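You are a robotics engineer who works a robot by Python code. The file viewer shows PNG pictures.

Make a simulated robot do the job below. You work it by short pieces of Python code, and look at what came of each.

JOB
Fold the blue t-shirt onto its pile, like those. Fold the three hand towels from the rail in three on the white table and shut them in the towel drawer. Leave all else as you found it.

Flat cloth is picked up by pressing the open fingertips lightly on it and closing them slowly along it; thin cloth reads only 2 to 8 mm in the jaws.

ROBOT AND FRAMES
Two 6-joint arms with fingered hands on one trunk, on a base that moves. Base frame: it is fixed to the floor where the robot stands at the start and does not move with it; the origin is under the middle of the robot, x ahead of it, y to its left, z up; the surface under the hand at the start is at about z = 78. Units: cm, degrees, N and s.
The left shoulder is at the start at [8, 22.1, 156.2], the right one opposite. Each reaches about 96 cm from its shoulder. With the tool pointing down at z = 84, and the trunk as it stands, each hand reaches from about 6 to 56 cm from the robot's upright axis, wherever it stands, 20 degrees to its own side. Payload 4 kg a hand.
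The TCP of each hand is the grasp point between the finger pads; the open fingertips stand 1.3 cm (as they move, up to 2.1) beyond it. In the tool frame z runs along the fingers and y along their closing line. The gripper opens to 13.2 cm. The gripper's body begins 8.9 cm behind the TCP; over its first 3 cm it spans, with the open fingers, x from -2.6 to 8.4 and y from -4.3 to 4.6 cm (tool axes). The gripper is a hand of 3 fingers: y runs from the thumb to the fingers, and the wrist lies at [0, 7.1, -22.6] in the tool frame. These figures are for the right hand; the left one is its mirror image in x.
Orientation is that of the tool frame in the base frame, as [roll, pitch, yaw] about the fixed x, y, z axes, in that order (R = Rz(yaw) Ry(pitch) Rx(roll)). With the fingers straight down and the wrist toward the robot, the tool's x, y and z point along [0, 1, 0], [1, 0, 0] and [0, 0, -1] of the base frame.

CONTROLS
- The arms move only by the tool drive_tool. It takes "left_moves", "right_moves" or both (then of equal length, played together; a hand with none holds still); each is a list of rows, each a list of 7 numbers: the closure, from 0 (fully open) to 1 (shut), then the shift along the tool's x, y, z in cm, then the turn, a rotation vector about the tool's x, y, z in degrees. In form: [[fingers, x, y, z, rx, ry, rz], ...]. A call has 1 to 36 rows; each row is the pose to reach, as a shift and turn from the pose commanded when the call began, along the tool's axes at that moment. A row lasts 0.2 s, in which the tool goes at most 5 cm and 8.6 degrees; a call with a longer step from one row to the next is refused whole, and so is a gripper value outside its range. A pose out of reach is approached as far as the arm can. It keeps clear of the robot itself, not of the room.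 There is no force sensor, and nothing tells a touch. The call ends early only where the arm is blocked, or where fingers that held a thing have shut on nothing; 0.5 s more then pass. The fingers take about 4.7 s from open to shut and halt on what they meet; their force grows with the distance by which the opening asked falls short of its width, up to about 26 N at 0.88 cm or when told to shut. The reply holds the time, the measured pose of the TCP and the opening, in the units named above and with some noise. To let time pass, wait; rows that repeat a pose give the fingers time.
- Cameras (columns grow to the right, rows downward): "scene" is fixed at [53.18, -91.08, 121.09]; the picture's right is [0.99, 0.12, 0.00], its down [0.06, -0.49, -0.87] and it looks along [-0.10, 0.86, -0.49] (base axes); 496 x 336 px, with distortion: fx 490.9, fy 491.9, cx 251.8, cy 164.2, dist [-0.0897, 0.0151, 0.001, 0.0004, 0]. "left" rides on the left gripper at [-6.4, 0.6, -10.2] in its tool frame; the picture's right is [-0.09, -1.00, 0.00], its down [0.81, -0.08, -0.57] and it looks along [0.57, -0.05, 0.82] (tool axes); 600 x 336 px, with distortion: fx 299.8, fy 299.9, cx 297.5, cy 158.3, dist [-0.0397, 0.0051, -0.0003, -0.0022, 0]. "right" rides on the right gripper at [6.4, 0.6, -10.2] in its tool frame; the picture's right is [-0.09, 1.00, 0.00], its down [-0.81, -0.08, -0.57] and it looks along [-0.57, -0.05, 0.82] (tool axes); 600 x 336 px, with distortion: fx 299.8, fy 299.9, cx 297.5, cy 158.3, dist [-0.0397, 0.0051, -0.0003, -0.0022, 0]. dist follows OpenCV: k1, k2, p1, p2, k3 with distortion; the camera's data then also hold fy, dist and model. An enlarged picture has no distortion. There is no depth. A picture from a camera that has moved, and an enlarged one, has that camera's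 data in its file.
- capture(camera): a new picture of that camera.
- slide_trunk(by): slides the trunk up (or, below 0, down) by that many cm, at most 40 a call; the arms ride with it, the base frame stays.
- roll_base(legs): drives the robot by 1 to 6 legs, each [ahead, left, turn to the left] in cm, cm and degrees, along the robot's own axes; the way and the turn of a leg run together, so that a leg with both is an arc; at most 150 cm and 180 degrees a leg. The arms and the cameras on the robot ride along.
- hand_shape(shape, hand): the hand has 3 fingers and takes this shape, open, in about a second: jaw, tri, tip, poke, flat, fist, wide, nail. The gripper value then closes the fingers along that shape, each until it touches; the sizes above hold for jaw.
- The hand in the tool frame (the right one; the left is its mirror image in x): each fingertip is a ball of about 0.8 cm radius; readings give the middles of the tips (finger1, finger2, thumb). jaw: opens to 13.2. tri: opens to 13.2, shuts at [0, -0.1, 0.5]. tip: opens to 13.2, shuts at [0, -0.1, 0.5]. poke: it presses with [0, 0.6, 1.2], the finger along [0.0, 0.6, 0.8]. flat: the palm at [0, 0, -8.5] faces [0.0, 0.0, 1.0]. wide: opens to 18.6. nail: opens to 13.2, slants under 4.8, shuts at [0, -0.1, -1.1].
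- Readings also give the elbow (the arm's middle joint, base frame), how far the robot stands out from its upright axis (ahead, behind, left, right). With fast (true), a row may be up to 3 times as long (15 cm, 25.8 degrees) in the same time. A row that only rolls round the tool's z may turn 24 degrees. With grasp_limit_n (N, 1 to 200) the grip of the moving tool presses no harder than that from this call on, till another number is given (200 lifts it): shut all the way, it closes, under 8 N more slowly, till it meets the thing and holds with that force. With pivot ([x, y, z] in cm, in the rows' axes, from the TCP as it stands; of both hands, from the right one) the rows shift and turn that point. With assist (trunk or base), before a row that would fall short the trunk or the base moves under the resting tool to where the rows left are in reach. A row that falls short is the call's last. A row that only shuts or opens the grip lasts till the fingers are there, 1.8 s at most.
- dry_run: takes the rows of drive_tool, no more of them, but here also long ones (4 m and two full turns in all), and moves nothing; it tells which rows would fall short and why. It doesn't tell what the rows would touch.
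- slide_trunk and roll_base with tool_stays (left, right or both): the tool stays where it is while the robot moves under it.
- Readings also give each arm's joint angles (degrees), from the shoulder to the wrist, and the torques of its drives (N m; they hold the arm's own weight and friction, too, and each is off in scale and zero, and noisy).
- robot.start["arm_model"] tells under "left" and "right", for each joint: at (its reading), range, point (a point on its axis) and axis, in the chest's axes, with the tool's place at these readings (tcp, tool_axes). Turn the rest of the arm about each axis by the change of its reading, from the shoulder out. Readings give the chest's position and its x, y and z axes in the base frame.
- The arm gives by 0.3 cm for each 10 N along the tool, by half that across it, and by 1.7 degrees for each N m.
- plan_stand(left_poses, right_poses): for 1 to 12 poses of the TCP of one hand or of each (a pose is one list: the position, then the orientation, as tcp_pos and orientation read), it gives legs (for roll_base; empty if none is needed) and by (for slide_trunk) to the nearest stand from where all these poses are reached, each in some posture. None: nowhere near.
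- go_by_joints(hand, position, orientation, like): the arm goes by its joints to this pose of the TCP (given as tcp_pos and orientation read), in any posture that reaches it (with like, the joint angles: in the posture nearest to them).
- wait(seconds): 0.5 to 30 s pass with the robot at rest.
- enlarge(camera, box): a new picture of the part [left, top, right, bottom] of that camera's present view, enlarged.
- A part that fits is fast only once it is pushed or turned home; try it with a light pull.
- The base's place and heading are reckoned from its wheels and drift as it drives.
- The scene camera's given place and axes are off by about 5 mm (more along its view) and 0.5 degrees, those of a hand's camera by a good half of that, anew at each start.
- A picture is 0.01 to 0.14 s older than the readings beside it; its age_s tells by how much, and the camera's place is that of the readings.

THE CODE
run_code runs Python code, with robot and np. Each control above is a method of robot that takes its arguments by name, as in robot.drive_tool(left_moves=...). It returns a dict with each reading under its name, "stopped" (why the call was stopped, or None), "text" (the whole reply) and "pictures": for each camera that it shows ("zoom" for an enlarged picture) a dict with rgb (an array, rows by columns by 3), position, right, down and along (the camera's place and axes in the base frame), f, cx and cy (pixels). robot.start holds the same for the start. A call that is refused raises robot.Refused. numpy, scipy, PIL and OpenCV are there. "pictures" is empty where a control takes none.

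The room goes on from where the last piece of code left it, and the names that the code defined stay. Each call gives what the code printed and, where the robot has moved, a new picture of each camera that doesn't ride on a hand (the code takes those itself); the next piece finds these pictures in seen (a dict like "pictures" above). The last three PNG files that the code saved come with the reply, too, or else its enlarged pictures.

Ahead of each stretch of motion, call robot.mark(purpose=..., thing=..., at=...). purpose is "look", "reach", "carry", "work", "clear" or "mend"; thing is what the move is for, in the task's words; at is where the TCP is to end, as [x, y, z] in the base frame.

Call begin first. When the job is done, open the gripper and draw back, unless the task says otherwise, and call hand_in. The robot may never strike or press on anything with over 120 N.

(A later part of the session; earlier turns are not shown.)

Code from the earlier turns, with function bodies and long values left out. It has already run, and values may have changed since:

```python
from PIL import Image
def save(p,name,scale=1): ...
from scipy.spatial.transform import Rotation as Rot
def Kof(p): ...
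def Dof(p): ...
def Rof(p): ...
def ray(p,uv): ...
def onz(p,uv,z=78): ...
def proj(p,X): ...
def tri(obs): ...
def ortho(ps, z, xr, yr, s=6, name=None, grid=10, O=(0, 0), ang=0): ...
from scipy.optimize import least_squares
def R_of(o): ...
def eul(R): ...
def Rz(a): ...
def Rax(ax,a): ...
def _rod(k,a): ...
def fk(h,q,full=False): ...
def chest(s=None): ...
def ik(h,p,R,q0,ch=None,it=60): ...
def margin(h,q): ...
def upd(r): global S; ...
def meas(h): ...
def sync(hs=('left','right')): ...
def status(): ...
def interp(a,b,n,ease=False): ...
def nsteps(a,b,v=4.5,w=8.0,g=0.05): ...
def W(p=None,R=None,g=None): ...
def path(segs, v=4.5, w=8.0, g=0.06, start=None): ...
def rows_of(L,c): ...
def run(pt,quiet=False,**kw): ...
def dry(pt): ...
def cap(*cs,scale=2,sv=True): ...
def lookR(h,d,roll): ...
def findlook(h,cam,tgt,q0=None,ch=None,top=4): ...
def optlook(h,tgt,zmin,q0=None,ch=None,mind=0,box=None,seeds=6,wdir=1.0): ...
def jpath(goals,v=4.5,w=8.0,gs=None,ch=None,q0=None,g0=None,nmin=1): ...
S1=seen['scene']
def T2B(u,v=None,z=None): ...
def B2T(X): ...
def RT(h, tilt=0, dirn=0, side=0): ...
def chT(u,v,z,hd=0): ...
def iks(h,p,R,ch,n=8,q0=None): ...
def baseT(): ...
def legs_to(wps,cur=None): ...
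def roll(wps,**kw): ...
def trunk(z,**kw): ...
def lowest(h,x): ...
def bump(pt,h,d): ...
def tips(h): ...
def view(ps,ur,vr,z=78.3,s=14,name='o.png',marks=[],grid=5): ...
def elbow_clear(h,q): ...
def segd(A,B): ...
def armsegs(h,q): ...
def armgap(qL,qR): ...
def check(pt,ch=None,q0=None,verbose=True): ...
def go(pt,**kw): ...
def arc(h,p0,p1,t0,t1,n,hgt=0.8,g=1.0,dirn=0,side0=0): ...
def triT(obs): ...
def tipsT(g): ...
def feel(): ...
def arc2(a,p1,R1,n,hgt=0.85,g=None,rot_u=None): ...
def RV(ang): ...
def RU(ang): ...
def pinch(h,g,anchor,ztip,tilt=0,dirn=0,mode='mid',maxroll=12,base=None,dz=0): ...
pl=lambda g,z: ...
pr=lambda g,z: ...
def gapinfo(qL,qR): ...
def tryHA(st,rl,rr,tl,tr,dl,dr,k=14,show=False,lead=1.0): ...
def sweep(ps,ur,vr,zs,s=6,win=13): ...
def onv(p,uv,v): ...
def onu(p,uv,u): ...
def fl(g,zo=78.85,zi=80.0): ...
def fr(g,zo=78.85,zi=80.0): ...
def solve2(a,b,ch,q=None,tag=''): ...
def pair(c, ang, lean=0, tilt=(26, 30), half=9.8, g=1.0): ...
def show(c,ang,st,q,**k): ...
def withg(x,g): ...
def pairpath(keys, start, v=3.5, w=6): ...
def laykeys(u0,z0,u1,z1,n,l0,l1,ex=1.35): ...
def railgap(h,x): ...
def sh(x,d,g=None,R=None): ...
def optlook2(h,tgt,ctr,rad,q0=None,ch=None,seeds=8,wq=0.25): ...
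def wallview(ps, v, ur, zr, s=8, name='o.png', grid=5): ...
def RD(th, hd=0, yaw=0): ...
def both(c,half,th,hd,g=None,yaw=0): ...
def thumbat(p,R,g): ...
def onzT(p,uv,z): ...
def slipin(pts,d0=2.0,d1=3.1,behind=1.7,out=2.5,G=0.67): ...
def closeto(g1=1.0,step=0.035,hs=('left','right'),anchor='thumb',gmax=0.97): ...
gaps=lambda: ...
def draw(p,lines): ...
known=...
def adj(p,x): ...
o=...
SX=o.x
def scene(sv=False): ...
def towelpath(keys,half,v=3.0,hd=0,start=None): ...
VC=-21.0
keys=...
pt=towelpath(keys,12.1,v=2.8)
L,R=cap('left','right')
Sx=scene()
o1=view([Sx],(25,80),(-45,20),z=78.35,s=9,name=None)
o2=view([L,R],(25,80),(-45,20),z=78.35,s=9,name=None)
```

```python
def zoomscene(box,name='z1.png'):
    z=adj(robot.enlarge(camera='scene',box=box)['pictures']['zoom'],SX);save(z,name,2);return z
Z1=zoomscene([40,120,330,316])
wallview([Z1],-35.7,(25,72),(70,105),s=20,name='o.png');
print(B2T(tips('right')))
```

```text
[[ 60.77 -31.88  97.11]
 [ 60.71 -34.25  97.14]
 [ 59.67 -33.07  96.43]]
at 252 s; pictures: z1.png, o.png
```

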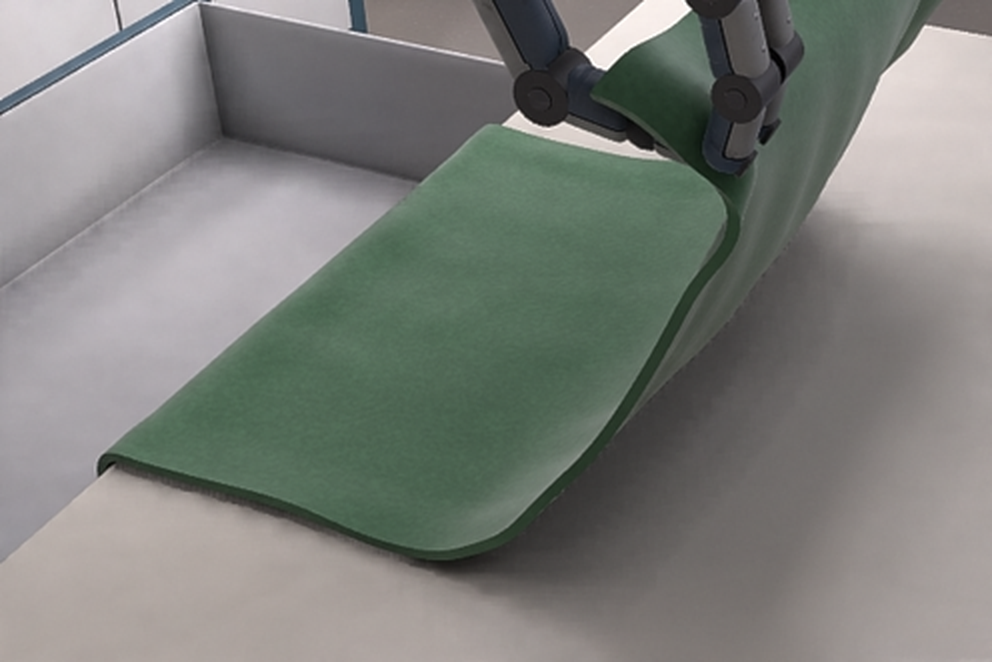

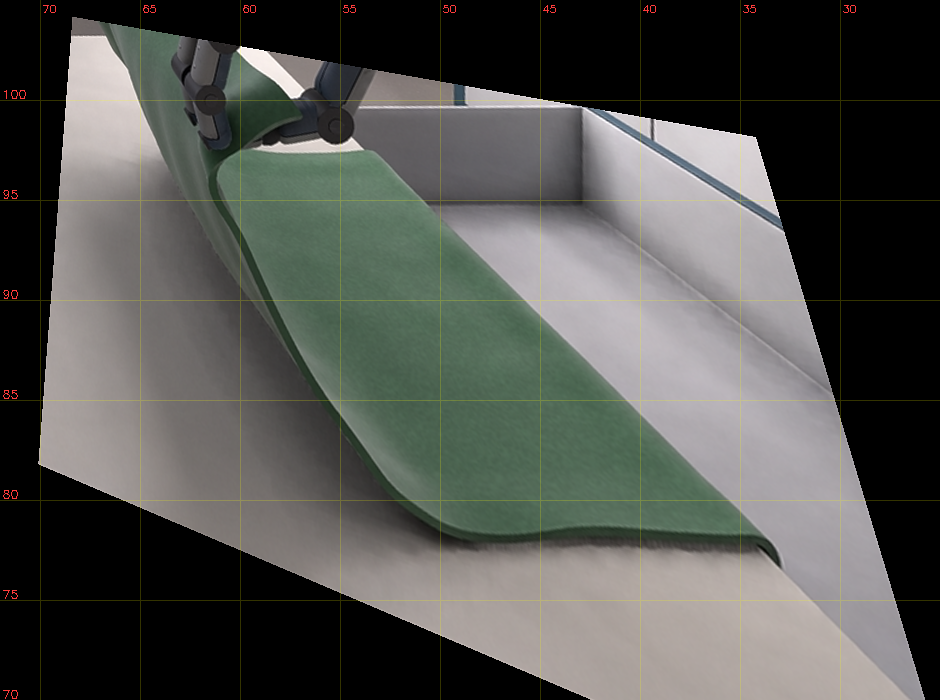

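```python
b=baseT();r=roll([(b[0]+10.3,b[1],b[2])])
Z1=zoomscene([40,120,400,336])
wallview([Z1],-35.4,(25,80),(70,105),s=18,name='o.png');print(B2T(tips('right')))
```

```text
legs [[10.3, 0.0, 0.0]]
t 254.6 stopped None base [-7.1, -19.87, -17.3] chest z 157.96
  left [64.52, -29.06, 97.07] [140.1, -0.1, 72.9] gap 0.6 q [-10.3, 28.2, 0.0, 55.2, -0.1, -83.4, 10.5] cmd-meas [0. 0. 0.]
  right [57.53, -52.2, 97.02] [139.9, 0.1, 73.0] gap 0.59 q [-10.7, 28.7, 0.0, 54.3, -0.1, -82.8, 10.4] cmd-meas [0. 0. 0.]
baseT [ -0.98 -21.08  -0.3 ]
[[ 70.94 -31.89  97.16]
 [ 70.88 -34.26  97.19]
 [ 69.85 -33.07  96.47]]
at 255 s; pictures: scene, z1.png, o.png
```

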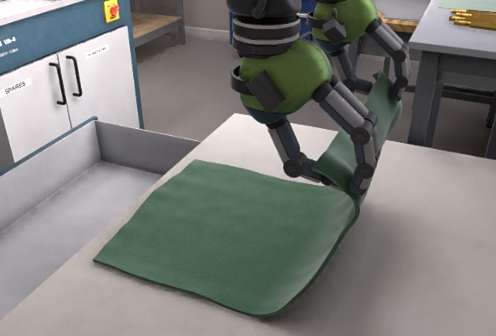

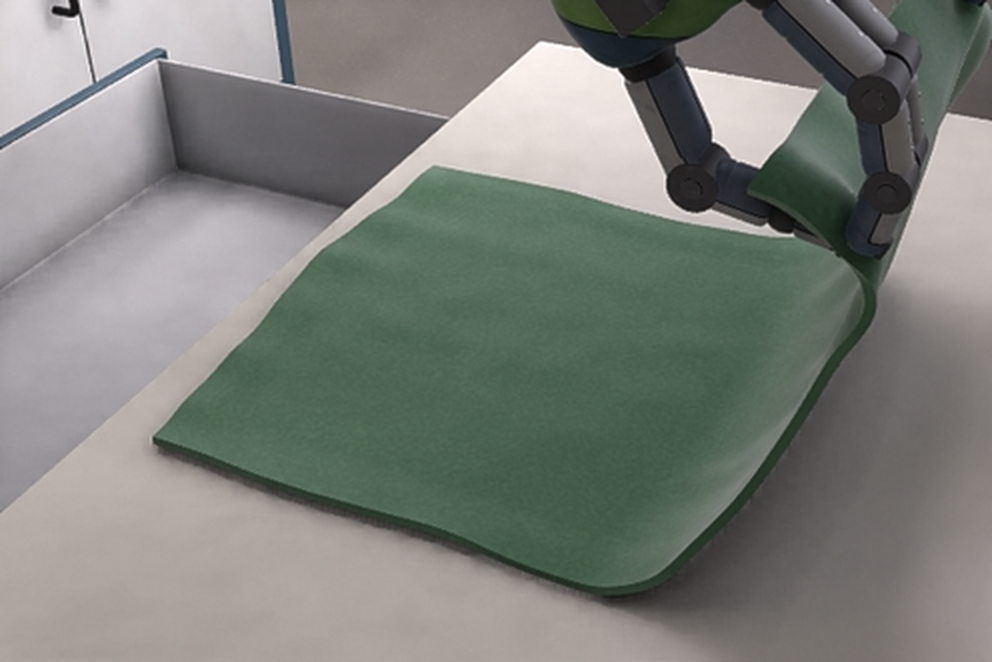

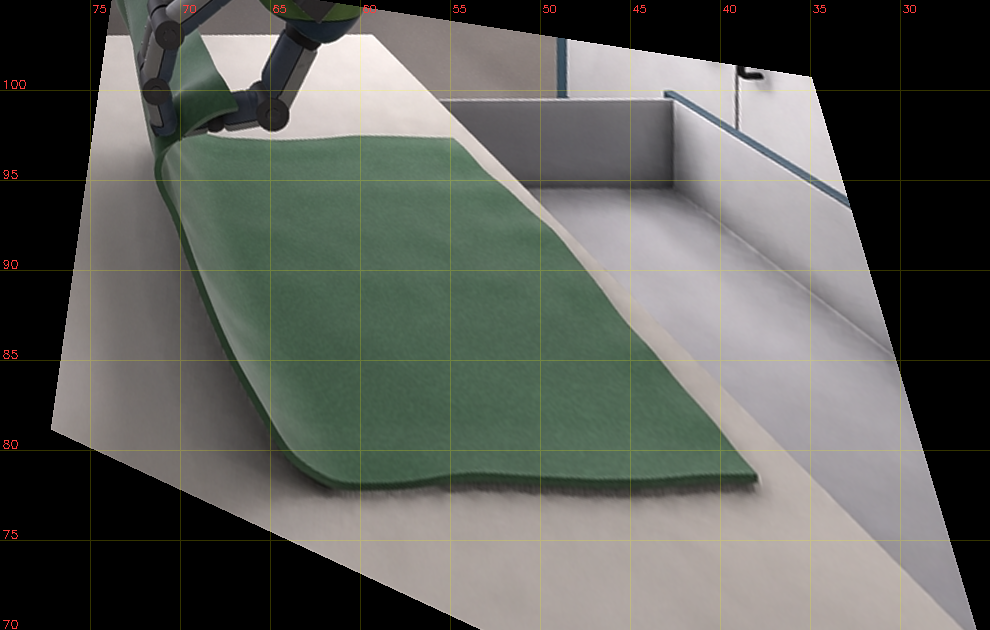

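```python
import inspect
print(status())
ps=cap('left','right',scale=2,sv=True)
```

```text
t 254.6 stopped None base [-7.1, -19.87, -17.3] chest z 157.96
  left [64.52, -29.06, 97.07] [140.1, -0.1, 72.9] gap 0.6 q [-10.3, 28.2, 0.0, 55.2, -0.1, -83.4, 10.5] cmd-meas [0. 0. 0.]
  right [57.53, -52.2, 97.02] [139.9, 0.1, 73.0] gap 0.59 q [-10.7, 28.7, 0.0, 54.3, -0.1, -82.8, 10.4] cmd-meas [0. 0. 0.]
None
pic 98 left [ 57.03 -33.49 105.14] [ 0.63  0.4  -0.66]
pic 99 right [ 53.76 -44.42 105.04] [ 0.3  -0.69 -0.66]
at 256 s; pictures: left.png, right.png
```

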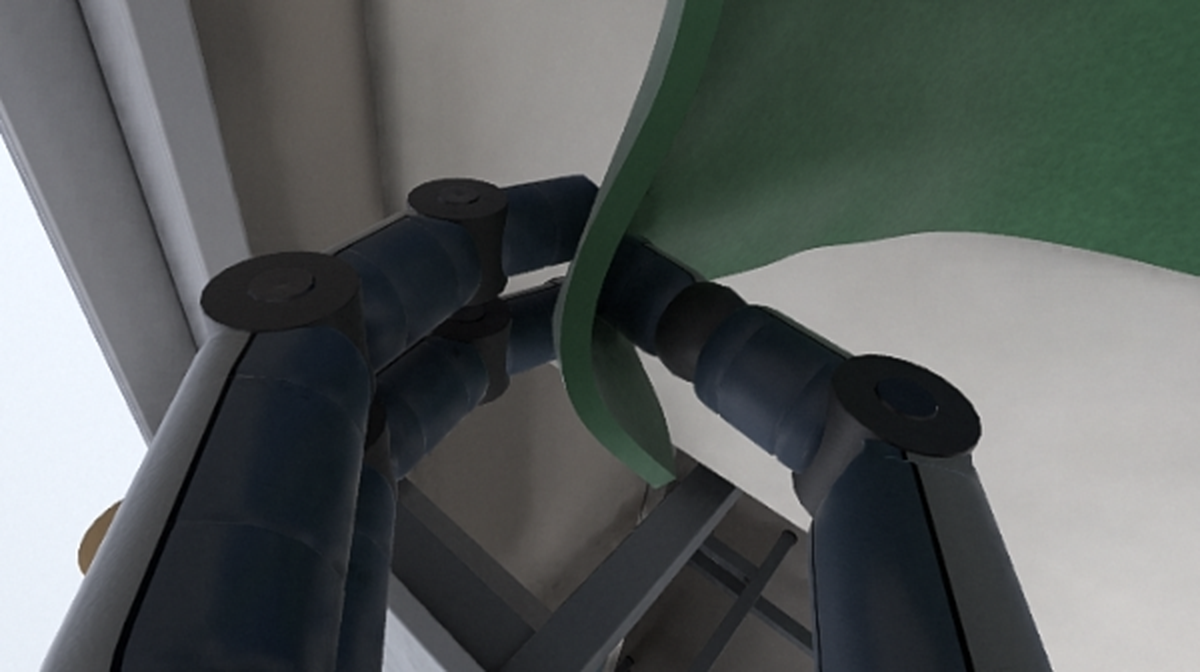

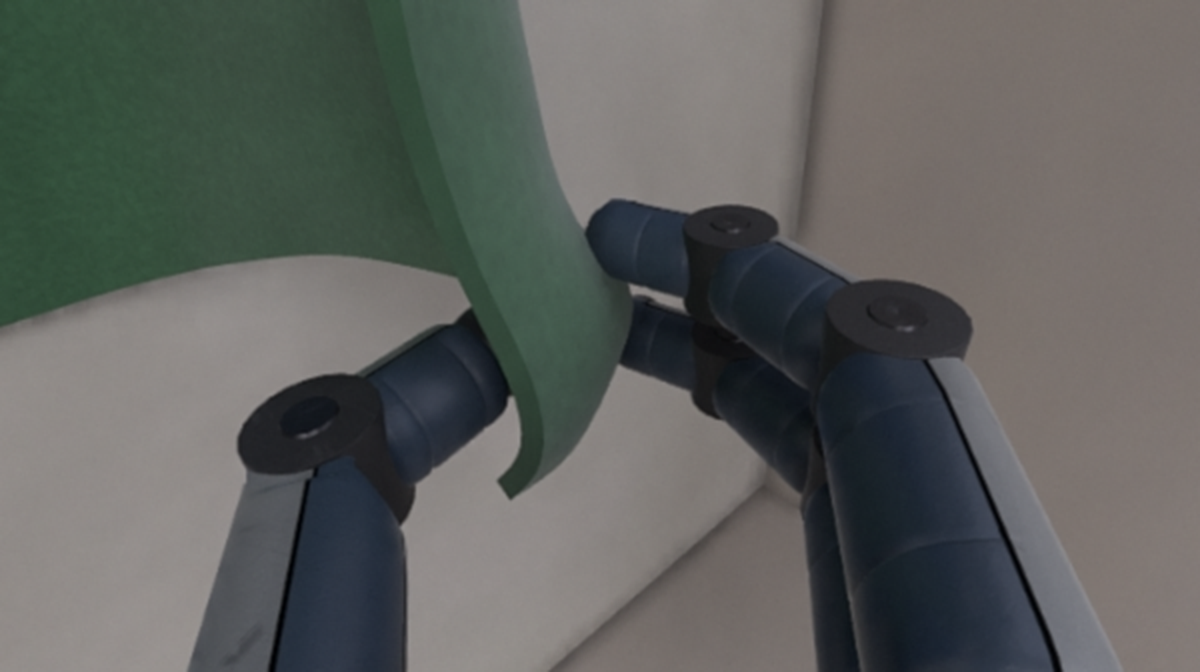

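```python
sp=scene(sv=True)
for g in [0,0.2,0.4,0.5,0.6,0.7,0.8,0.9,0.97]: print(g,tipsT(g).round(2).tolist())
view([sp],(20,90),(-60,20),78.3,12,'o.png')
```

```text
0 [[1.17, 7.45, 0.5], [-1.17, 7.45, 0.5], [0.0, -7.48, 0.37]]
0.2 [[1.17, 6.13, 0.5], [-1.17, 6.13, 0.5], [0.0, -6.16, 0.37]]
0.4 [[1.17, 4.8, 0.5], [-1.17, 4.8, 0.5], [0.0, -4.83, 0.37]]
0.5 [[1.17, 4.14, 0.5], [-1.17, 4.14, 0.5], [0.0, -4.17, 0.37]]
0.6 [[1.17, 3.48, 0.5], [-1.17, 3.48, 0.5], [0.0, -3.51, 0.37]]
0.7 [[1.17, 2.82, 0.5], [-1.17, 2.82, 0.5], [0.0, -2.85, 0.37]]
0.8 [[1.17, 2.15, 0.5], [-1.17, 2.15, 0.5], [0.0, -2.18, 0.37]]
0.9 [[1.17, 1.49, 0.5], [-1.17, 1.49, 0.5], [0.0, -1.52, 0.37]]
0.97 [[1.17, 1.03, 0.5], [-1.17, 1.03, 0.5], [0.0, -1.06, 0.37]]
at 256 s; pictures: scene.png, o.png
```

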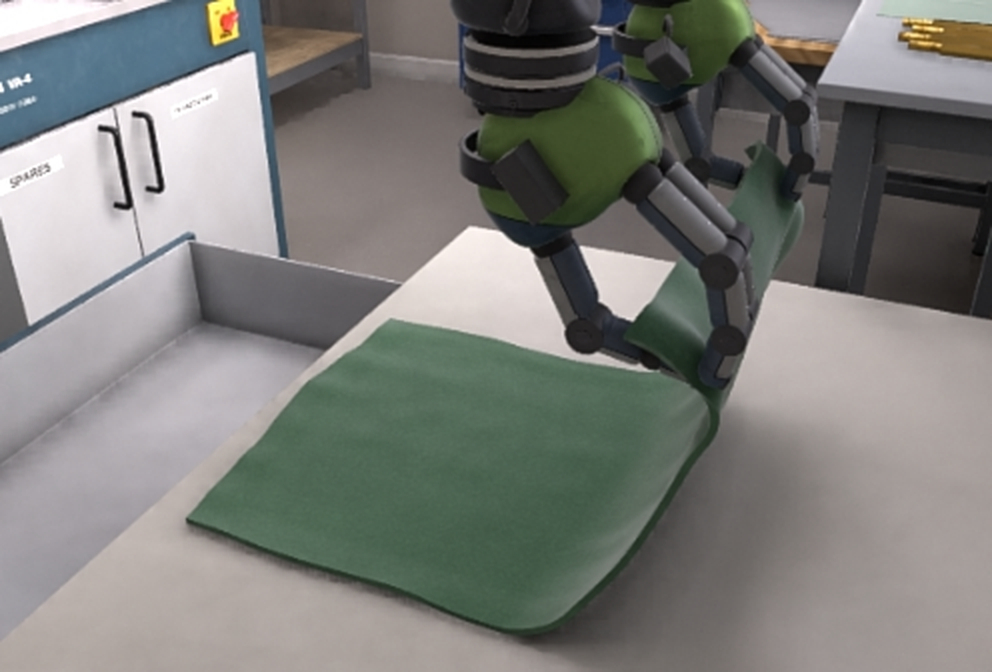

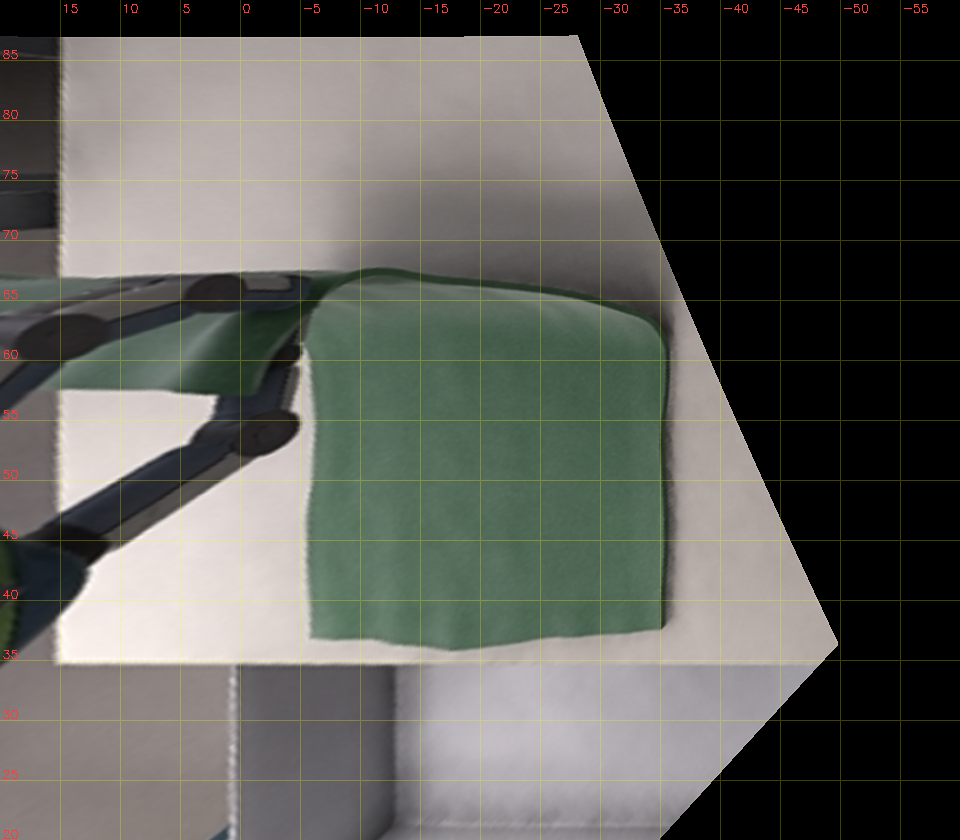

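```python
print(baseT())
VC=-21
for tz in [125,132,138,145]:
    print('trunk',tz)
    ch=chT(-1.0,-21.1,tz,-0.3);q=None
    for k in [(70.2,97,140),(69.5,90,138),(59.3,81,133),(37,76.5,150),(34,77.5,130),(47,92,155),(61,81.5,180),(62,81.5,188),(47,79,165),(20,84,140),(14,67,150)]:
        s=both((k[0],VC,k[1]),12.1,k[2],0,1)
        q=solve2(s['left'],s['right'],ch,q,str(k))
```

```text
[ -0.98 -21.08  -0.3 ]
trunk 125
(70.2, 97, 140) [ -10.   40.    0.   94.   -0. -115.   10.] 10.4 col 17 [ -11.   40.    0.   93.    0. -115.   11.] 10.1 col 17 (np.float64(5.1), 'cam', 'cam')
(69.5, 90, 138) [ -10.   32.    0.   93.   -0. -115.   10.] 4.3 col 17 [ -11.   32.    0.   92.   -0. -115.   11.] 4.0 col 17 (np.float64(5.8), 'cam', 'cam')
(59.3, 81, 133) [ -13.    9.    0.  109.   -2. -112.   13.] 0.0 col 17 [ -15.   10.    0.  108.   -2. -111.   14.] 0.0 col 17 (np.float64(6.4), 'cam', 'cam')
(37, 76.5, 150) [ -21.  -15.    0.  132.    4. -115.   23.] 6.1 col 15 [ -23.  -14.    0.  131.    5. -115.   25.] 6.1 col 15 (np.float64(4.5), 'cam', 'cam')
(34, 77.5, 130) [-34. -32.   0. 139.  -6. -98.  33.] 0.0 col 16 [-36. -31.   0. 138.  -6. -99.  35.] 0.0 col 16 (np.float64(6.4), 'cam', 'cam')
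(47, 92, 155) [  -0.   24.    0.  141.   50. -115.   51.] 34.0 col 17 [  -3.   24.    0.  140.   46. -115.   49.] 33.5 col 17 (np.float64(11.4), 'cam', 'cam')
(61, 81.5, 180) [  -8.   42.    0.   69.   10. -115.   15.] 18.9 col 17 [  -9.   43.    0.   67.   11. -115.   16.] 18.2 col 17 (np.float64(4.2), 'cam', 'cam')
(62, 81.5, 188) [  -8.   51.    0.   48.   10. -115.   14.] 17.0 col 17 [  -9.   52.    0.   45.   11. -115.   15.] 16.0 col 17 (np.float64(4.4), 'cam', 'cam')
(47, 79, 165) [ -12.   11.    0.  117.   11. -115.   20.] 20.0 col 17 [ -13.   11.    0.  116.   12. -115.   22.] 19.5 col 17 (np.float64(3.7), 'cam', 'cam')
(20, 84, 140) [ -68.  -43.    0.  147.    0. -115.   68.] 8.4 col 17 [ -69.  -41.    0.  147.    0. -115.   69.] 7.2 col 17 (np.float64(9.4), 'cam', 'cam')
(14, 67, 150) [-80. -46.   0. 132.  10. -88.  80.] 0.0 col 16 [-80. -44.   0. 131.  10. -89.  79.] 0.0 col 16 (np.float64(6.4), 'cam', 'cam')
trunk 132
(70.2, 97, 140) [ -10.   34.    0.   90.   -0. -115.   10.] 4.8 col 17 [ -11.   35.    0.   89.    0. -115.   11.] 4.5 col 17 (np.float64(5.7), 'cam', 'cam')
(69.5, 90, 138) [ -10.   28.    0.   87.   -0. -113.   10.] 0.0 col 17 [ -11.   28.    0.   86.   -0. -112.   11.] 0.0 col 17 (np.float64(6.4), 'cam', 'cam')
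(59.3, 81, 133) [ -13.    6.    0.  101.   -2. -100.   13.] 0.0 col 17 [ -15.    7.    0.  100.   -2. -100.   14.] 0.0 col 17 (np.float64(6.4), 'cam', 'cam')
(37, 76.5, 150) [ -21.  -18.    0.  121.    4. -113.   22.] 0.0 col 15 [ -23.  -17.    0.  120.    4. -113.   24.] 0.0 col 15 (np.float64(6.4), 'cam', 'cam')
(34, 77.5, 130) [-34. -33.   0. 128.  -6. -86.  34.] 0.0 col 16 [-36. -32.   0. 127.  -6. -87.  36.] 0.0 col 16 (np.float64(6.4), 'cam', 'cam')
(47, 92, 155) [ -13.   10.    0.  131.    8. -115.   21.] 21.9 col 17 [ -15.   11.    0.  130.    9. -115.   22.] 21.4 col 17 (np.float64(4.0), 'cam', 'cam')
(61, 81.5, 180) [  -8.   41.    0.   54.    8. -115.   12.] 10.5 col 17 [ -10.   42.    0.   52.    9. -115.   13.] 9.9 col 17 (np.float64(4.9), 'cam', 'cam')
(62, 81.5, 188) [  -8.   58.    0.   18.    7. -115.   10.] 4.4 col 17 [  -9.   61.    0.   11.    8. -115.   10.] 2.1 col 17 (np.float64(6.0), 'cam', 'cam')
(47, 79, 165) [ -13.    7.    0.  104.    8. -115.   17.] 10.9 col 17 [   2.  124.    0.    2.  -66.   78. -172.] 119.9 col 17 (np.float64(32.2), 'upper', 'upper')
(20, 84, 140) [ -68.  -45.    0.  146.    0. -101.   68.] 0.0 col 17 [  23.  124.    0.    2.  -91.  115. -172.] 106.2 col 17 (np.float64(32.1), 'fore', 'upper')
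(14, 67, 150) [-80. -43.   0. 119.  10. -78.  78.] 0.0 col 16 [  43.  124.    0.    2. -128.   91. -172.] 126.9 col 17 (np.float64(32.2), 'upper', 'upper')
trunk 138
(70.2, 97, 140) [ -10.   30.    0.   85.   -0. -115.   10.] 0.2 col 17 [ -11.   31.    0.   84.    0. -115.   11.] 0.0 col 17 (np.float64(6.4), 'cam', 'cam')
(69.5, 90, 138) [ -10.   25.    0.   81.   -0. -104.   10.] 0.0 col 17 [ -11.   26.    0.   80.   -0. -104.   11.] 0.0 col 17 (np.float64(6.4), 'cam', 'cam')
(59.3, 81, 133) [-13.   5.   0.  92.  -2. -90.  13.] 0.0 col 17 [-15.   6.   0.  91.  -2. -90.  14.] 0.0 col 17 (np.float64(6.4), 'cam', 'cam')
(37, 76.5, 150) [ -21.  -18.    0.  112.    4. -103.   22.] 0.0 col 14 [ -23.  -17.    0.  111.    4. -103.   23.] 0.0 col 15 (np.float64(6.4), 'cam', 'cam')
(34, 77.5, 130) [-34. -32.   0. 117.  -6. -77.  35.] 0.0 col 16 [-36. -31.   0. 116.  -6. -77.  37.] 0.0 col 16 (np.float64(6.4), 'cam', 'cam')
(47, 92, 155) [ -14.    5.    0.  120.    6. -115.   18.] 13.0 col 17 [ -16.    5.    0.  119.    6. -115.   20.] 12.7 col 17 (np.float64(3.9), 'cam', 'cam')
(61, 81.5, 180) [  -9.   44.    0.   37.    7. -115.   10.] 2.7 col 17 [ -10.   45.    0.   34.    7. -115.   11.] 1.9 col 17 (np.float64(6.1), 'cam', 'cam')
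(62, 81.5, 188) [  -8.   58.    0.    7.    7. -109.    8.] 2.1 col 17 [  -9.   60.    0.    4.    7. -108.    8.] 1.9 col 17 (np.float64(7.0), 'cam', 'cam')
(47, 79, 165) [   2.  124.    0.    2.  -69.   68. -172.] 126.3 col 17 [   1.  124.    0.    2.  -67.   75. -172.] 125.8 col 17 (np.float64(8.4), 'fing', 'fing')
(20, 84, 140) [  24.  124.    0.    2.  -81.  115. -172.] 115.1 col 17 [  22.  124.    0.    2.  -88.  115. -172.] 112.1 col 17 (np.float64(32.2), 'upper', 'upper')
(14, 67, 150) [  45.  124.    0.    2. -126.   98. -172.] 128.9 col 17 [  42.  124.    0.    2. -127.   93. -172.] 130.5 col 17 (np.float64(32.2), 'upper', 'upper')
trunk 145
(70.2, 97, 140) [ -10.   28.    0.   77.   -0. -105.   10.] 0.0 col 17 [ -11.   28.    0.   76.    0. -105.   11.] 0.0 col 17 (np.float64(6.4), 'cam', 'cam')
(69.5, 90, 138) [-10.  24.   0.  70.  -0. -93.  10.] 0.0 col 17 [-11.  25.   0.  69.  -0. -92.  11.] 0.0 col 17 (np.float64(6.4), 'cam', 'cam')
(59.3, 81, 133) [-13.   6.   0.  79.  -2. -78.  13.] 0.0 col 17 [-15.   7.   0.  78.  -2. -78.  15.] 0.0 col 17 (np.float64(6.4), 'cam', 'cam')
(37, 76.5, 150) [-21. -16.   0.  98.   4. -92.  21.] 0.0 col 15 [-23. -16.   0.  98.   4. -92.  23.] 0.0 col 15 (np.float64(6.4), 'cam', 'cam')
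(34, 77.5, 130) [-34. -29.   0. 103.  -6. -66.  36.] 0.0 col 16 [-37. -28.   0. 103.  -6. -67.  38.] 0.0 col 16 (np.float64(6.4), 'cam', 'cam')
(47, 92, 155) [ -14.    1.    0.  109.    4. -115.   17.] 5.1 col 17 [ -16.    2.    0.  108.    5. -115.   18.] 4.9 col 17 (np.float64(5.2), 'cam', 'cam')
(61, 81.5, 180) [  -9.   47.    0.   19.    6. -105.    8.] 1.7 col 17 [ -10.   48.    0.   18.    6. -104.    9.] 2.0 col 17 (np.float64(7.0), 'cam', 'cam')
(62, 81.5, 188) [  -8.   48.    0.   19.    6. -111.    8.] 4.9 col 17 [  -9.   48.    0.   18.    7. -111.    9.] 5.2 col 17 (np.float64(8.0), 'cam', 'cam')
(47, 79, 165) [ -13.    6.    0.   80.    6. -111.   14.] 0.0 col 17 [ -15.    7.    0.   80.    7. -111.   15.] 0.0 col 17 (np.float64(6.4), 'cam', 'cam')
(20, 84, 140) [-68. -43.   0. 124.   0. -81.  69.] 0.0 col 17 [-70. -42.   0. 123.   0. -82.  69.] 0.0 col 17 (np.float64(6.4), 'cam', 'cam')
(14, 67, 150) [-80. -33.   0.  91.  12. -60.  74.] 0.0 col 16 [-80. -32.   0.  90.  12. -61.  74.] 0.0 col 16 (np.float64(6.4), 'cam', 'cam')
at 256 s; pictures: none, as the robot has not moved
```

```python
q0=np.array([-12,15,0,70,3,-100,12.])
def maxth(u,z,tz,bu=-1.0,half=12.1,yaw=0):
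    ch=chT(bu,-21.1,tz,-0.3);best=None;q=q0.copy()
    for th in range(120,200,3):
        s=both((u,VC,z),half,th,0,1,yaw)['left']
        q2,e=ik('left',s[0],s[1],q,ch,60)
        if e<0.1 and q2[3]>14 and q2[5]>-114: best=th;q=q2
    return best
for tz in [138,141,144,147,150]:
    print(tz,[(u,z,maxth(u,z,tz)) for u,z in [(70,92),(59,81),(38,77),(40,87),(47,91),(54,88),(58,84),(60,81.5),(62,81.5),(47,79.5)]])
```

```text
138 [(70, 92, 147), (59, 81, 156), (38, 77, 156), (40, 87, 141), (47, 91, 135), (54, 88, 141), (58, 84, 150), (60, 81.5, 156), (62, 81.5, 159), (47, 79.5, 153)]
141 [(70, 92, 171), (59, 81, 183), (38, 77, 162), (40, 87, 147), (47, 91, 141), (54, 88, 144), (58, 84, 156), (60, 81.5, 165), (62, 81.5, 177), (47, 79.5, 159)]
144 [(70, 92, 168), (59, 81, 177), (38, 77, 168), (40, 87, 150), (47, 91, 144), (54, 88, 150), (58, 84, 186), (60, 81.5, 177), (62, 81.5, 174), (47, 79.5, 165)]
147 [(70, 92, 165), (59, 81, 174), (38, 77, 174), (40, 87, 156), (47, 91, 150), (54, 88, 156), (58, 84, 180), (60, 81.5, 174), (62, 81.5, 168), (47, 79.5, 171)]
150 [(70, 92, 159), (59, 81, 168), (38, 77, 183), (40, 87, 159), (47, 91, 153), (54, 88, 162), (58, 84, 177), (60, 81.5, 168), (62, 81.5, 162), (47, 79.5, 189)]
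at 256 s; pictures: none, as the robot has not moved
```

```python
robot.mark(purpose='work',thing='green hand towel',at=T2B(59.6,VC,81.2).tolist())
trunk(148.5)
pt=towelpath([(66.8,VC,86.3,138),(63,VC,84,136),(59.8,VC,81.4,133)],12.1,v=2.0)
check(pt)
go(pt);feel()
sp=scene(sv=True);ps=cap('left','right')
```

```text
t 257.5 stopped None base [-7.09, -19.87, -17.3] chest z 148.5
  left [64.59, -29.03, 87.53] [140.1, -0.1, 72.9] gap 0.6 q [-10.3, 28.2, 0.0, 55.3, -0.1, -83.4, 10.4] cmd-meas [0. 0. 0.]
  right [57.62, -52.24, 87.49] [139.9, 0.1, 73.0] gap 0.59 q [-10.7, 28.7, 0.0, 54.2, -0.1, -82.7, 10.4] cmd-meas [0. 0. 0.]
left rows 8 err 0.00 margin 32 maxstep 4 column 17.3 lowest joint z 102 end q [-14.   8.   0.  71.  -2. -73.  14.] bad []
right rows 8 err 0.00 margin 33 maxstep 5 column 17.1 lowest joint z 102 end q [-14.   9.   0.  71.  -2. -72.  14.] bad []
arm gap 6.4
t 260.5 stopped None base [-7.09, -19.87, -17.3] chest z 148.5
  left [54.53, -26.02, 81.44] [133.1, -0.1, 72.9] gap 0.6 q [-13.7, 7.9, 0.0, 72.0, -1.9, -73.1, 14.3] cmd-meas [ 0.05  0.03 -0.04]
  right [47.41, -49.16, 81.44] [133.1, -0.1, 73.0] gap 0.59 q [-13.8, 8.1, 0.0, 71.8, -1.6, -73.0, 13.9] cmd-meas [ 0.1   0.02 -0.04]
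left tips [[60.47, -10.09, 81.79], [60.43, -7.72, 81.75], [59.48, -8.99, 80.93]] cmd-meas z -0.04 tq [-0.11, 12.15, 0.62, 7.48, 0.01, 0.34, -0.25] ft [[-1.15, 0.75, 0.28], [1.22, 0.69, 0.28], [-0.05, -0.56, 0.15]] gap 0.6
right tips [[60.36, -31.94, 81.66], [60.29, -34.31, 81.68], [59.35, -33.12, 80.85]] cmd-meas z -0.04 tq [-0.07, 10.42, -0.03, 7.03, 0.03, 0.16, 0.12] ft [[1.21, 0.6, 0.32], [-1.16, 0.57, 0.26], [0.03, -0.68, 0.14]] gap 0.59
pic 100 left [ 45.92 -30.12  88.8 ] [ 0.7   0.38 -0.6 ]
pic 101 right [ 42.55 -41.05  88.8 ] [ 0.37 -0.71 -0.6 ]
at 261 s; pictures: scene, scene.png, left.png, right.png
```

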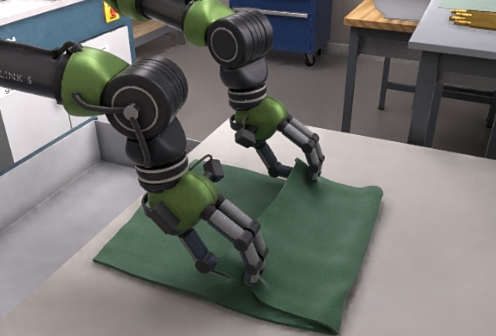

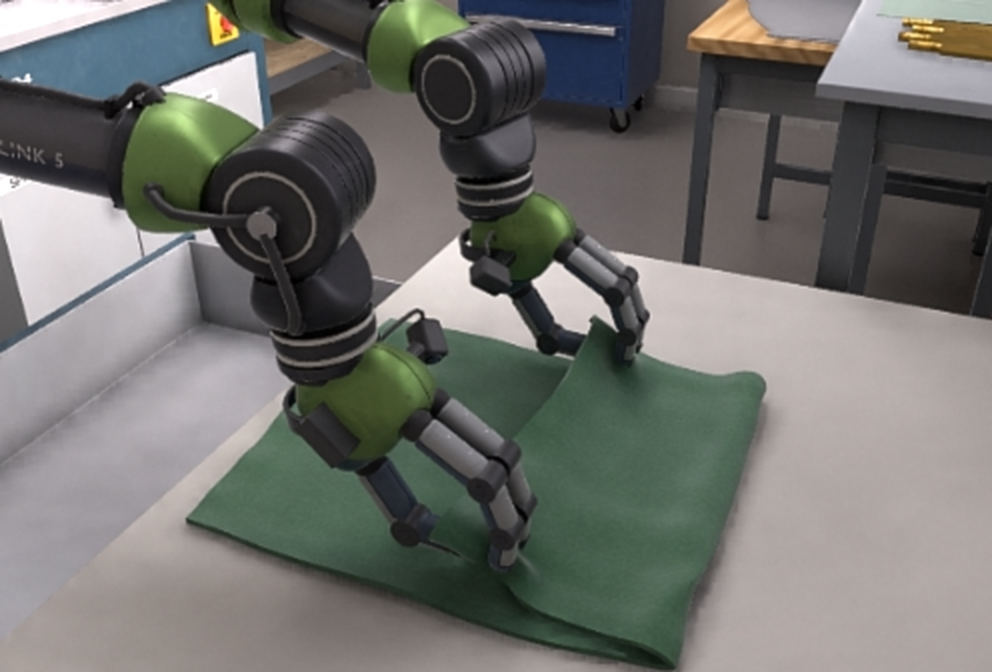

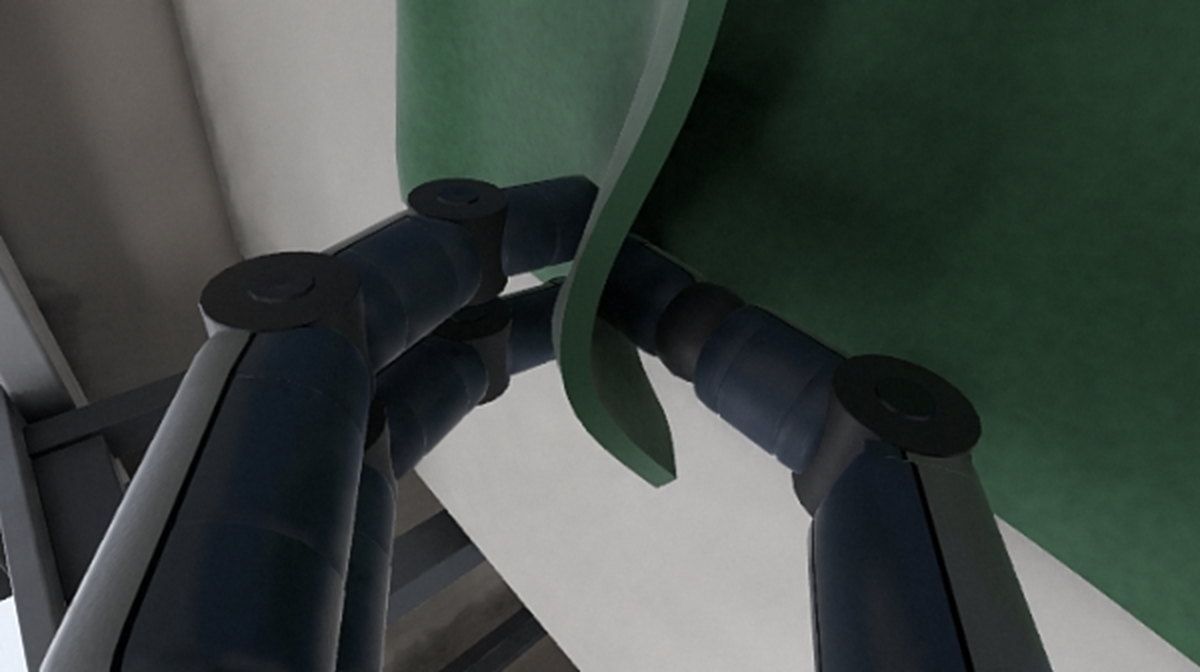

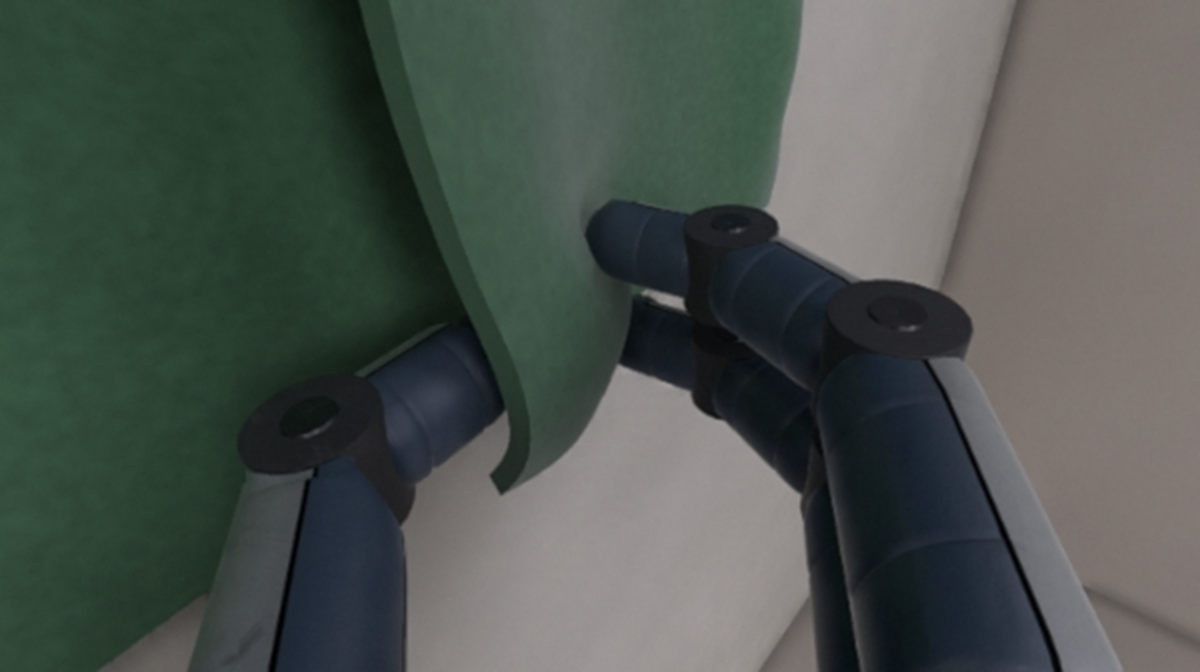

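```python
def sp2T(p,uv,z): return np.round(B2T(onz(p,np.array(uv)/2,z)),1)
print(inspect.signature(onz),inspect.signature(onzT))
for nm,uv,z in [('near R',(188,522),78.2),('near L',(392,320),78.3),('fold R',(678,664),78.8),('fold L',(765,385),79.3)]:
    print(nm,sp2T(sp,uv,z))
# held end corners by triangulation
print('L corner',triT([(sp,(595/2,319/2)),(ps[0],(665/2,483/2))]))
z=zoomscene([180,220,360,336])
view([sp],(30,80),(-45,5),79,16,'o.png')
```

```text
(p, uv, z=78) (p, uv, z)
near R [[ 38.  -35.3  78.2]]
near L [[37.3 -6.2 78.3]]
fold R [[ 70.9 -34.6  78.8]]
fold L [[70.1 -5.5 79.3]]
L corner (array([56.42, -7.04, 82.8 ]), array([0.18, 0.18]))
at 261 s; pictures: z1.png, o.png
```

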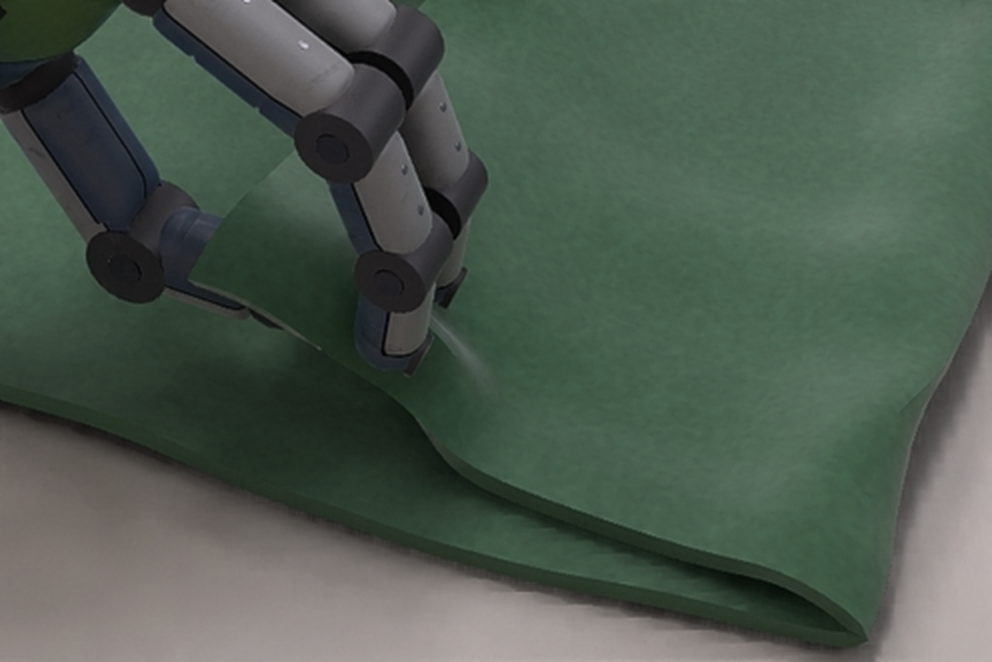

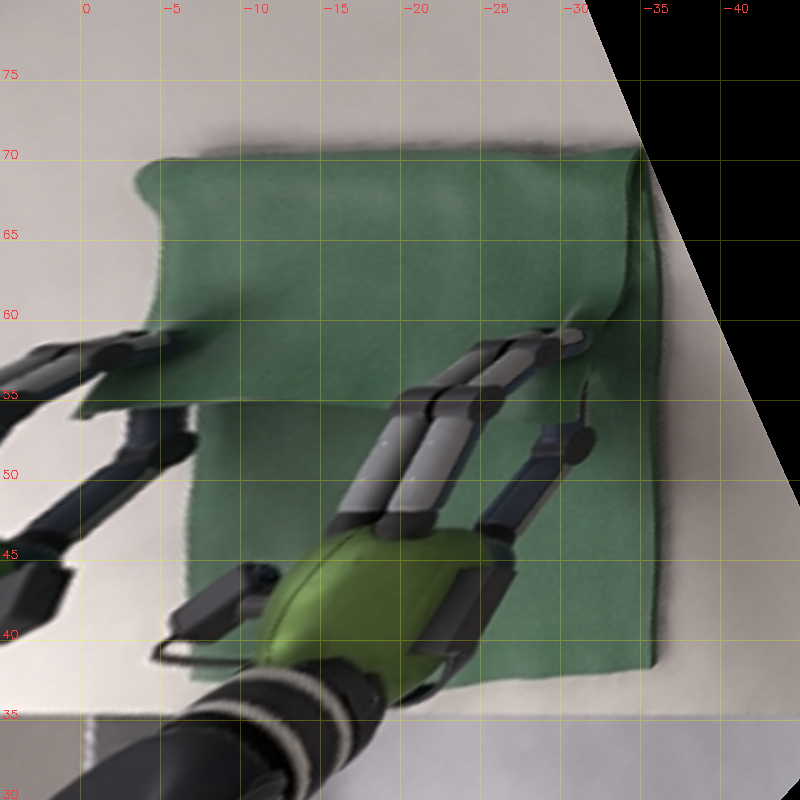

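```python
def fingersat(p,R,g): return [T2B(*p)-R@tipsT(g)[:2].mean(0),R,g]
def pair(f,u,z,th,g,half=12.1,vc=None,**kw):
    vc=VC if vc is None else vc
    ul,ur=(u if hasattr(u,'__len__') else (u,u))
    d={'left':f((ul,vc+half,z),RD(th),g),'right':f((ur,vc-half,z),RD(th),g)};d.update(kw);return d
def endof(pt): return {h:list(pt[h][-1]) for h in pt}
def cat(*pts): return {h:sum([p[h] for p in pts],[]) for h in pts[0]}
robot.mark(purpose='work',thing='green hand towel',at=T2B(58.7,VC,80.8).tolist())
pt=towelpath([(58.7,VC,80.8,133)],12.1,v=1.5)
go(pt,quiet=True)
robot.mark(purpose='clear',thing='green hand towel',at=T2B(52,VC,83).tolist())
go(closeto(0.76,step=0.06),quiet=True)
th0=B2T(tips('left'))[2];print(th0)
pt=path([pair(thumbat,52.5,80.3,135,0.68,v=2.0)])
go(pt,quiet=True)
sp=scene(sv=True)
robot.mark(purpose='reach',thing='green hand towel',at=T2B(37.5,VC,77.5).tolist())
pt=path([pair(thumbat,36.5,81.2,150,0.46,v=4.0),pair(thumbat,(33.0,33.3),79.5,152,0.42),pair(fingersat,(41.4,41.9),80.3,152,0.41,v=2.5)])
check(pt)
go(pt);feel()
ps=cap('left','right')
```

```text
[58.12 -8.96 79.8 ]
left rows 7 err 0.00 margin 16 maxstep 5 column 14.9 lowest joint z 102 end q [-22. -14.   0.  95.   4. -92.  22.] bad []
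right rows 7 err 0.00 margin 16 maxstep 5 column 14.6 lowest joint z 102 end q [-21. -14.   0.  94.   4. -92.  20.] bad []
arm gap 6.4
t 266.5 stopped None base [-7.09, -19.87, -17.3] chest z 148.5
  left [32.69, -19.36, 78.6] [152.0, -0.1, 72.9] gap 7.76 q [-21.6, -14.8, 0.0, 95.2, 4.3, -91.6, 21.5] cmd-meas [ 0.08  0.04 -0.08]
  right [26.01, -42.63, 78.57] [151.9, 0.1, 73.0] gap 7.73 q [-21.2, -14.0, 0.0, 94.6, 4.2, -91.7, 20.6] cmd-meas [ 0.16  0.02 -0.05]
left tips [[41.35, -10.15, 80.3], [41.35, -7.77, 80.35], [32.85, -8.95, 75.98]] cmd-meas z -0.08 tq [0.46, 4.44, 0.53, 6.93, -0.01, 0.01, -0.27] ft [[-1.18, 4.71, 0.58], [1.2, 4.73, 0.53], [-0.01, -4.83, 0.4]] gap 7.76
right tips [[41.69, -32.03, 80.29], [41.68, -34.38, 80.33], [33.25, -33.08, 75.97]] cmd-meas z -0.05 tq [-0.18, 3.01, 0.47, 6.76, 0.02, 0.07, 0.03] ft [[1.13, 4.65, 0.53], [-1.22, 4.66, 0.49], [0.09, -4.83, 0.37]] gap 7.73
pic 102 left [ 26.74 -24.29  87.83] [ 0.49  0.45 -0.75]
pic 103 right [ 23.81 -35.3   87.76] [ 0.15 -0.65 -0.75]
at 267 s; pictures: scene, scene.png, left.png, right.png
```

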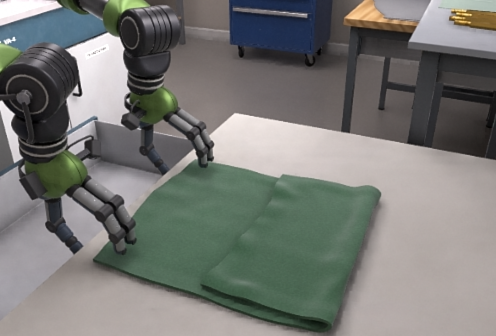

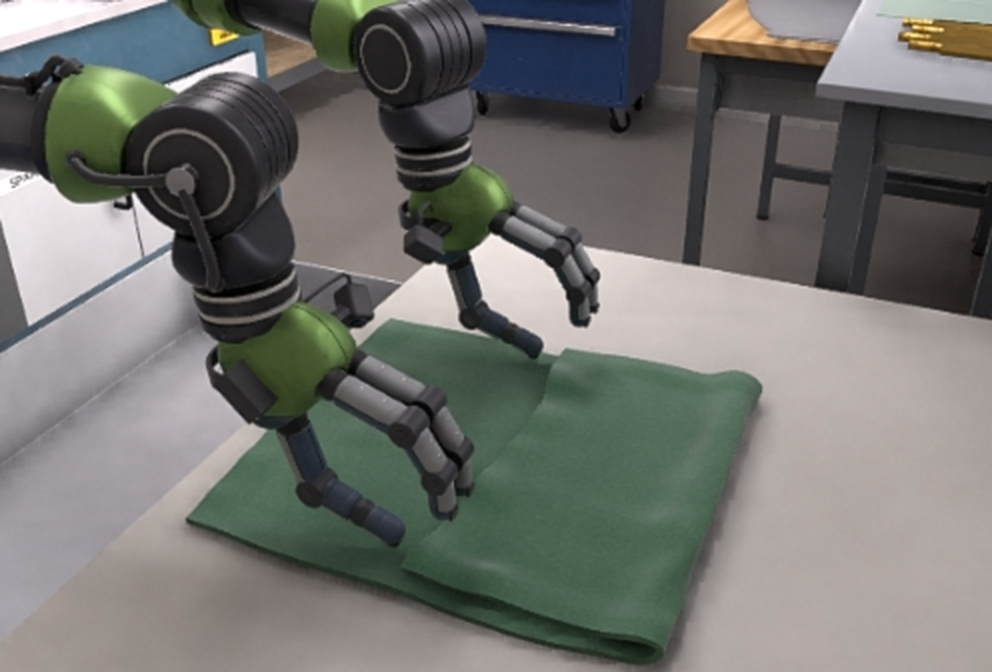

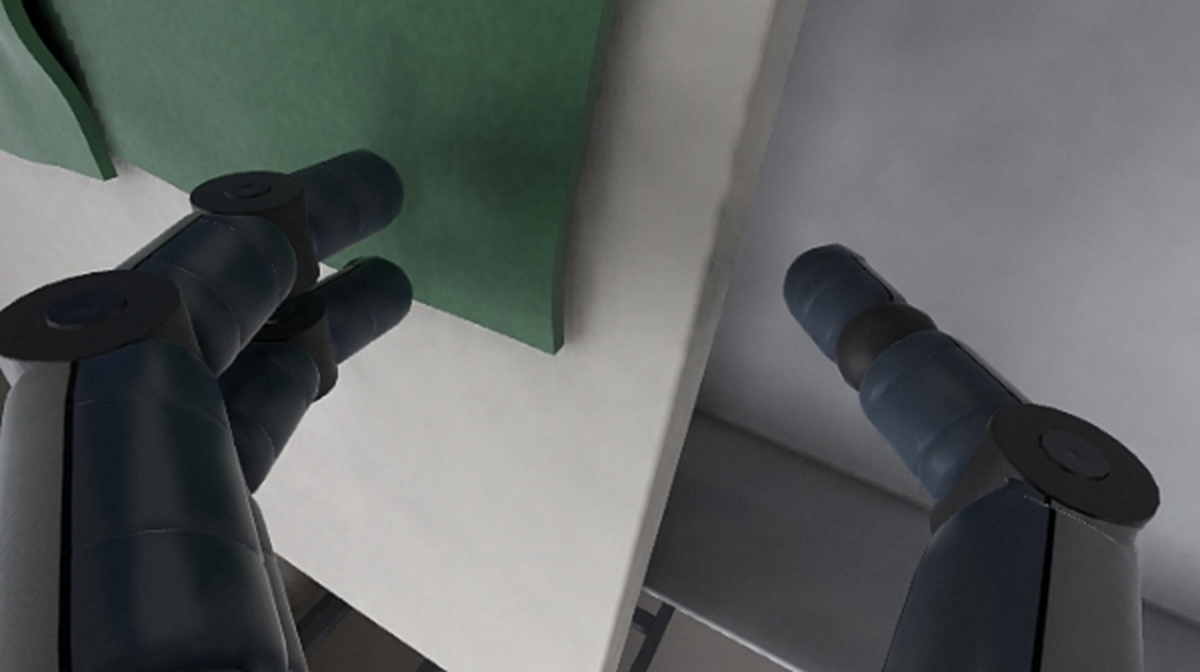

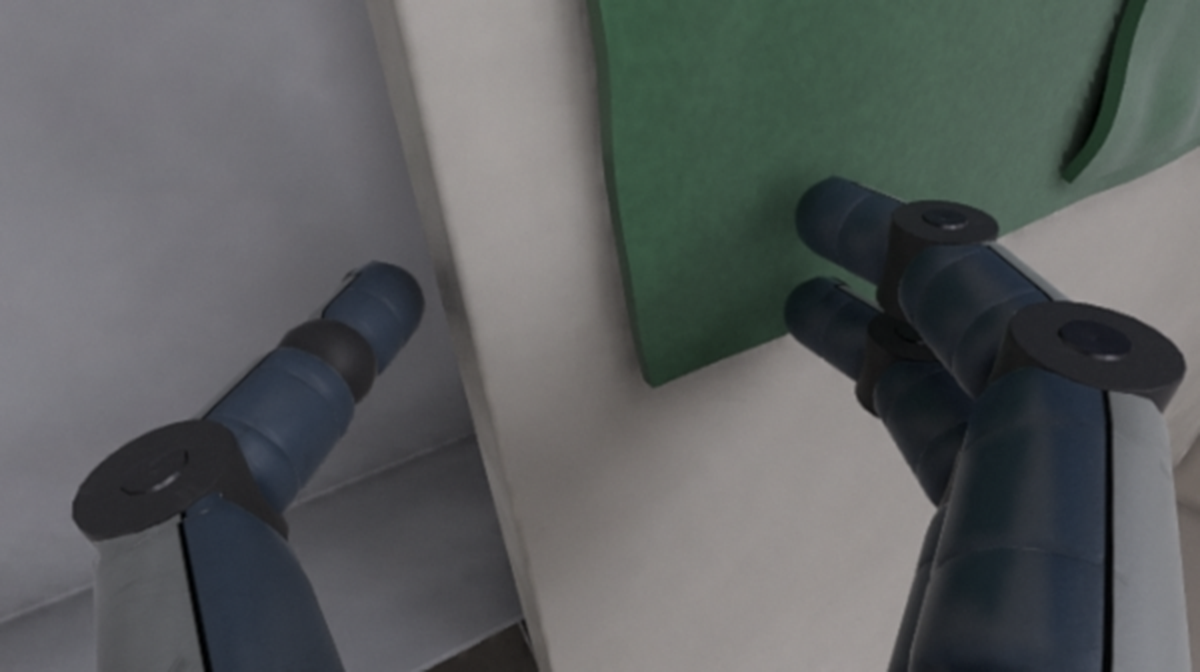

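```python
sp=scene()
print('L corner',sp2T(ps[0],(555,350),78.45),triT([(sp,(392/2,320/2)),(ps[0],(555/2,350/2))]))
print('R corner',sp2T(ps[1],(653,385),78.45),triT([(sp,(189/2,521/2)),(ps[1],(653/2,385/2))]))
print('edge L',sp2T(ps[0],(708,265),78),sp2T(ps[0],(603,660),78),'edge R',sp2T(ps[1],(452,272),78),sp2T(ps[1],(548,660),78))
print('inner end L',sp2T(ps[0],(105,180),79),' R',sp2T(ps[1],(1070,180),79))
view([sp],(30,80),(-45,5),78.8,16,'o.png')
```

```text
L corner [[37.8 -6.9 78.4]] (array([37.74, -7.02, 78.71]), array([0.1, 0.1]))
R corner [[ 38.6 -36.5  78.4]] (array([ 38.45, -35.86,  78.92]), array([0.21, 0.21]))
edge L [[ 34.9 -10.   78. ]] [[35.4  6.1 78. ]] edge R [[ 34.7 -32.2  78. ]] [[ 34.4 -46.7  78. ]]
inner end L [[54.4 -6.7 79. ]]  R [[ 54.  -35.3  79. ]]
at 267 s; pictures: o.png
```

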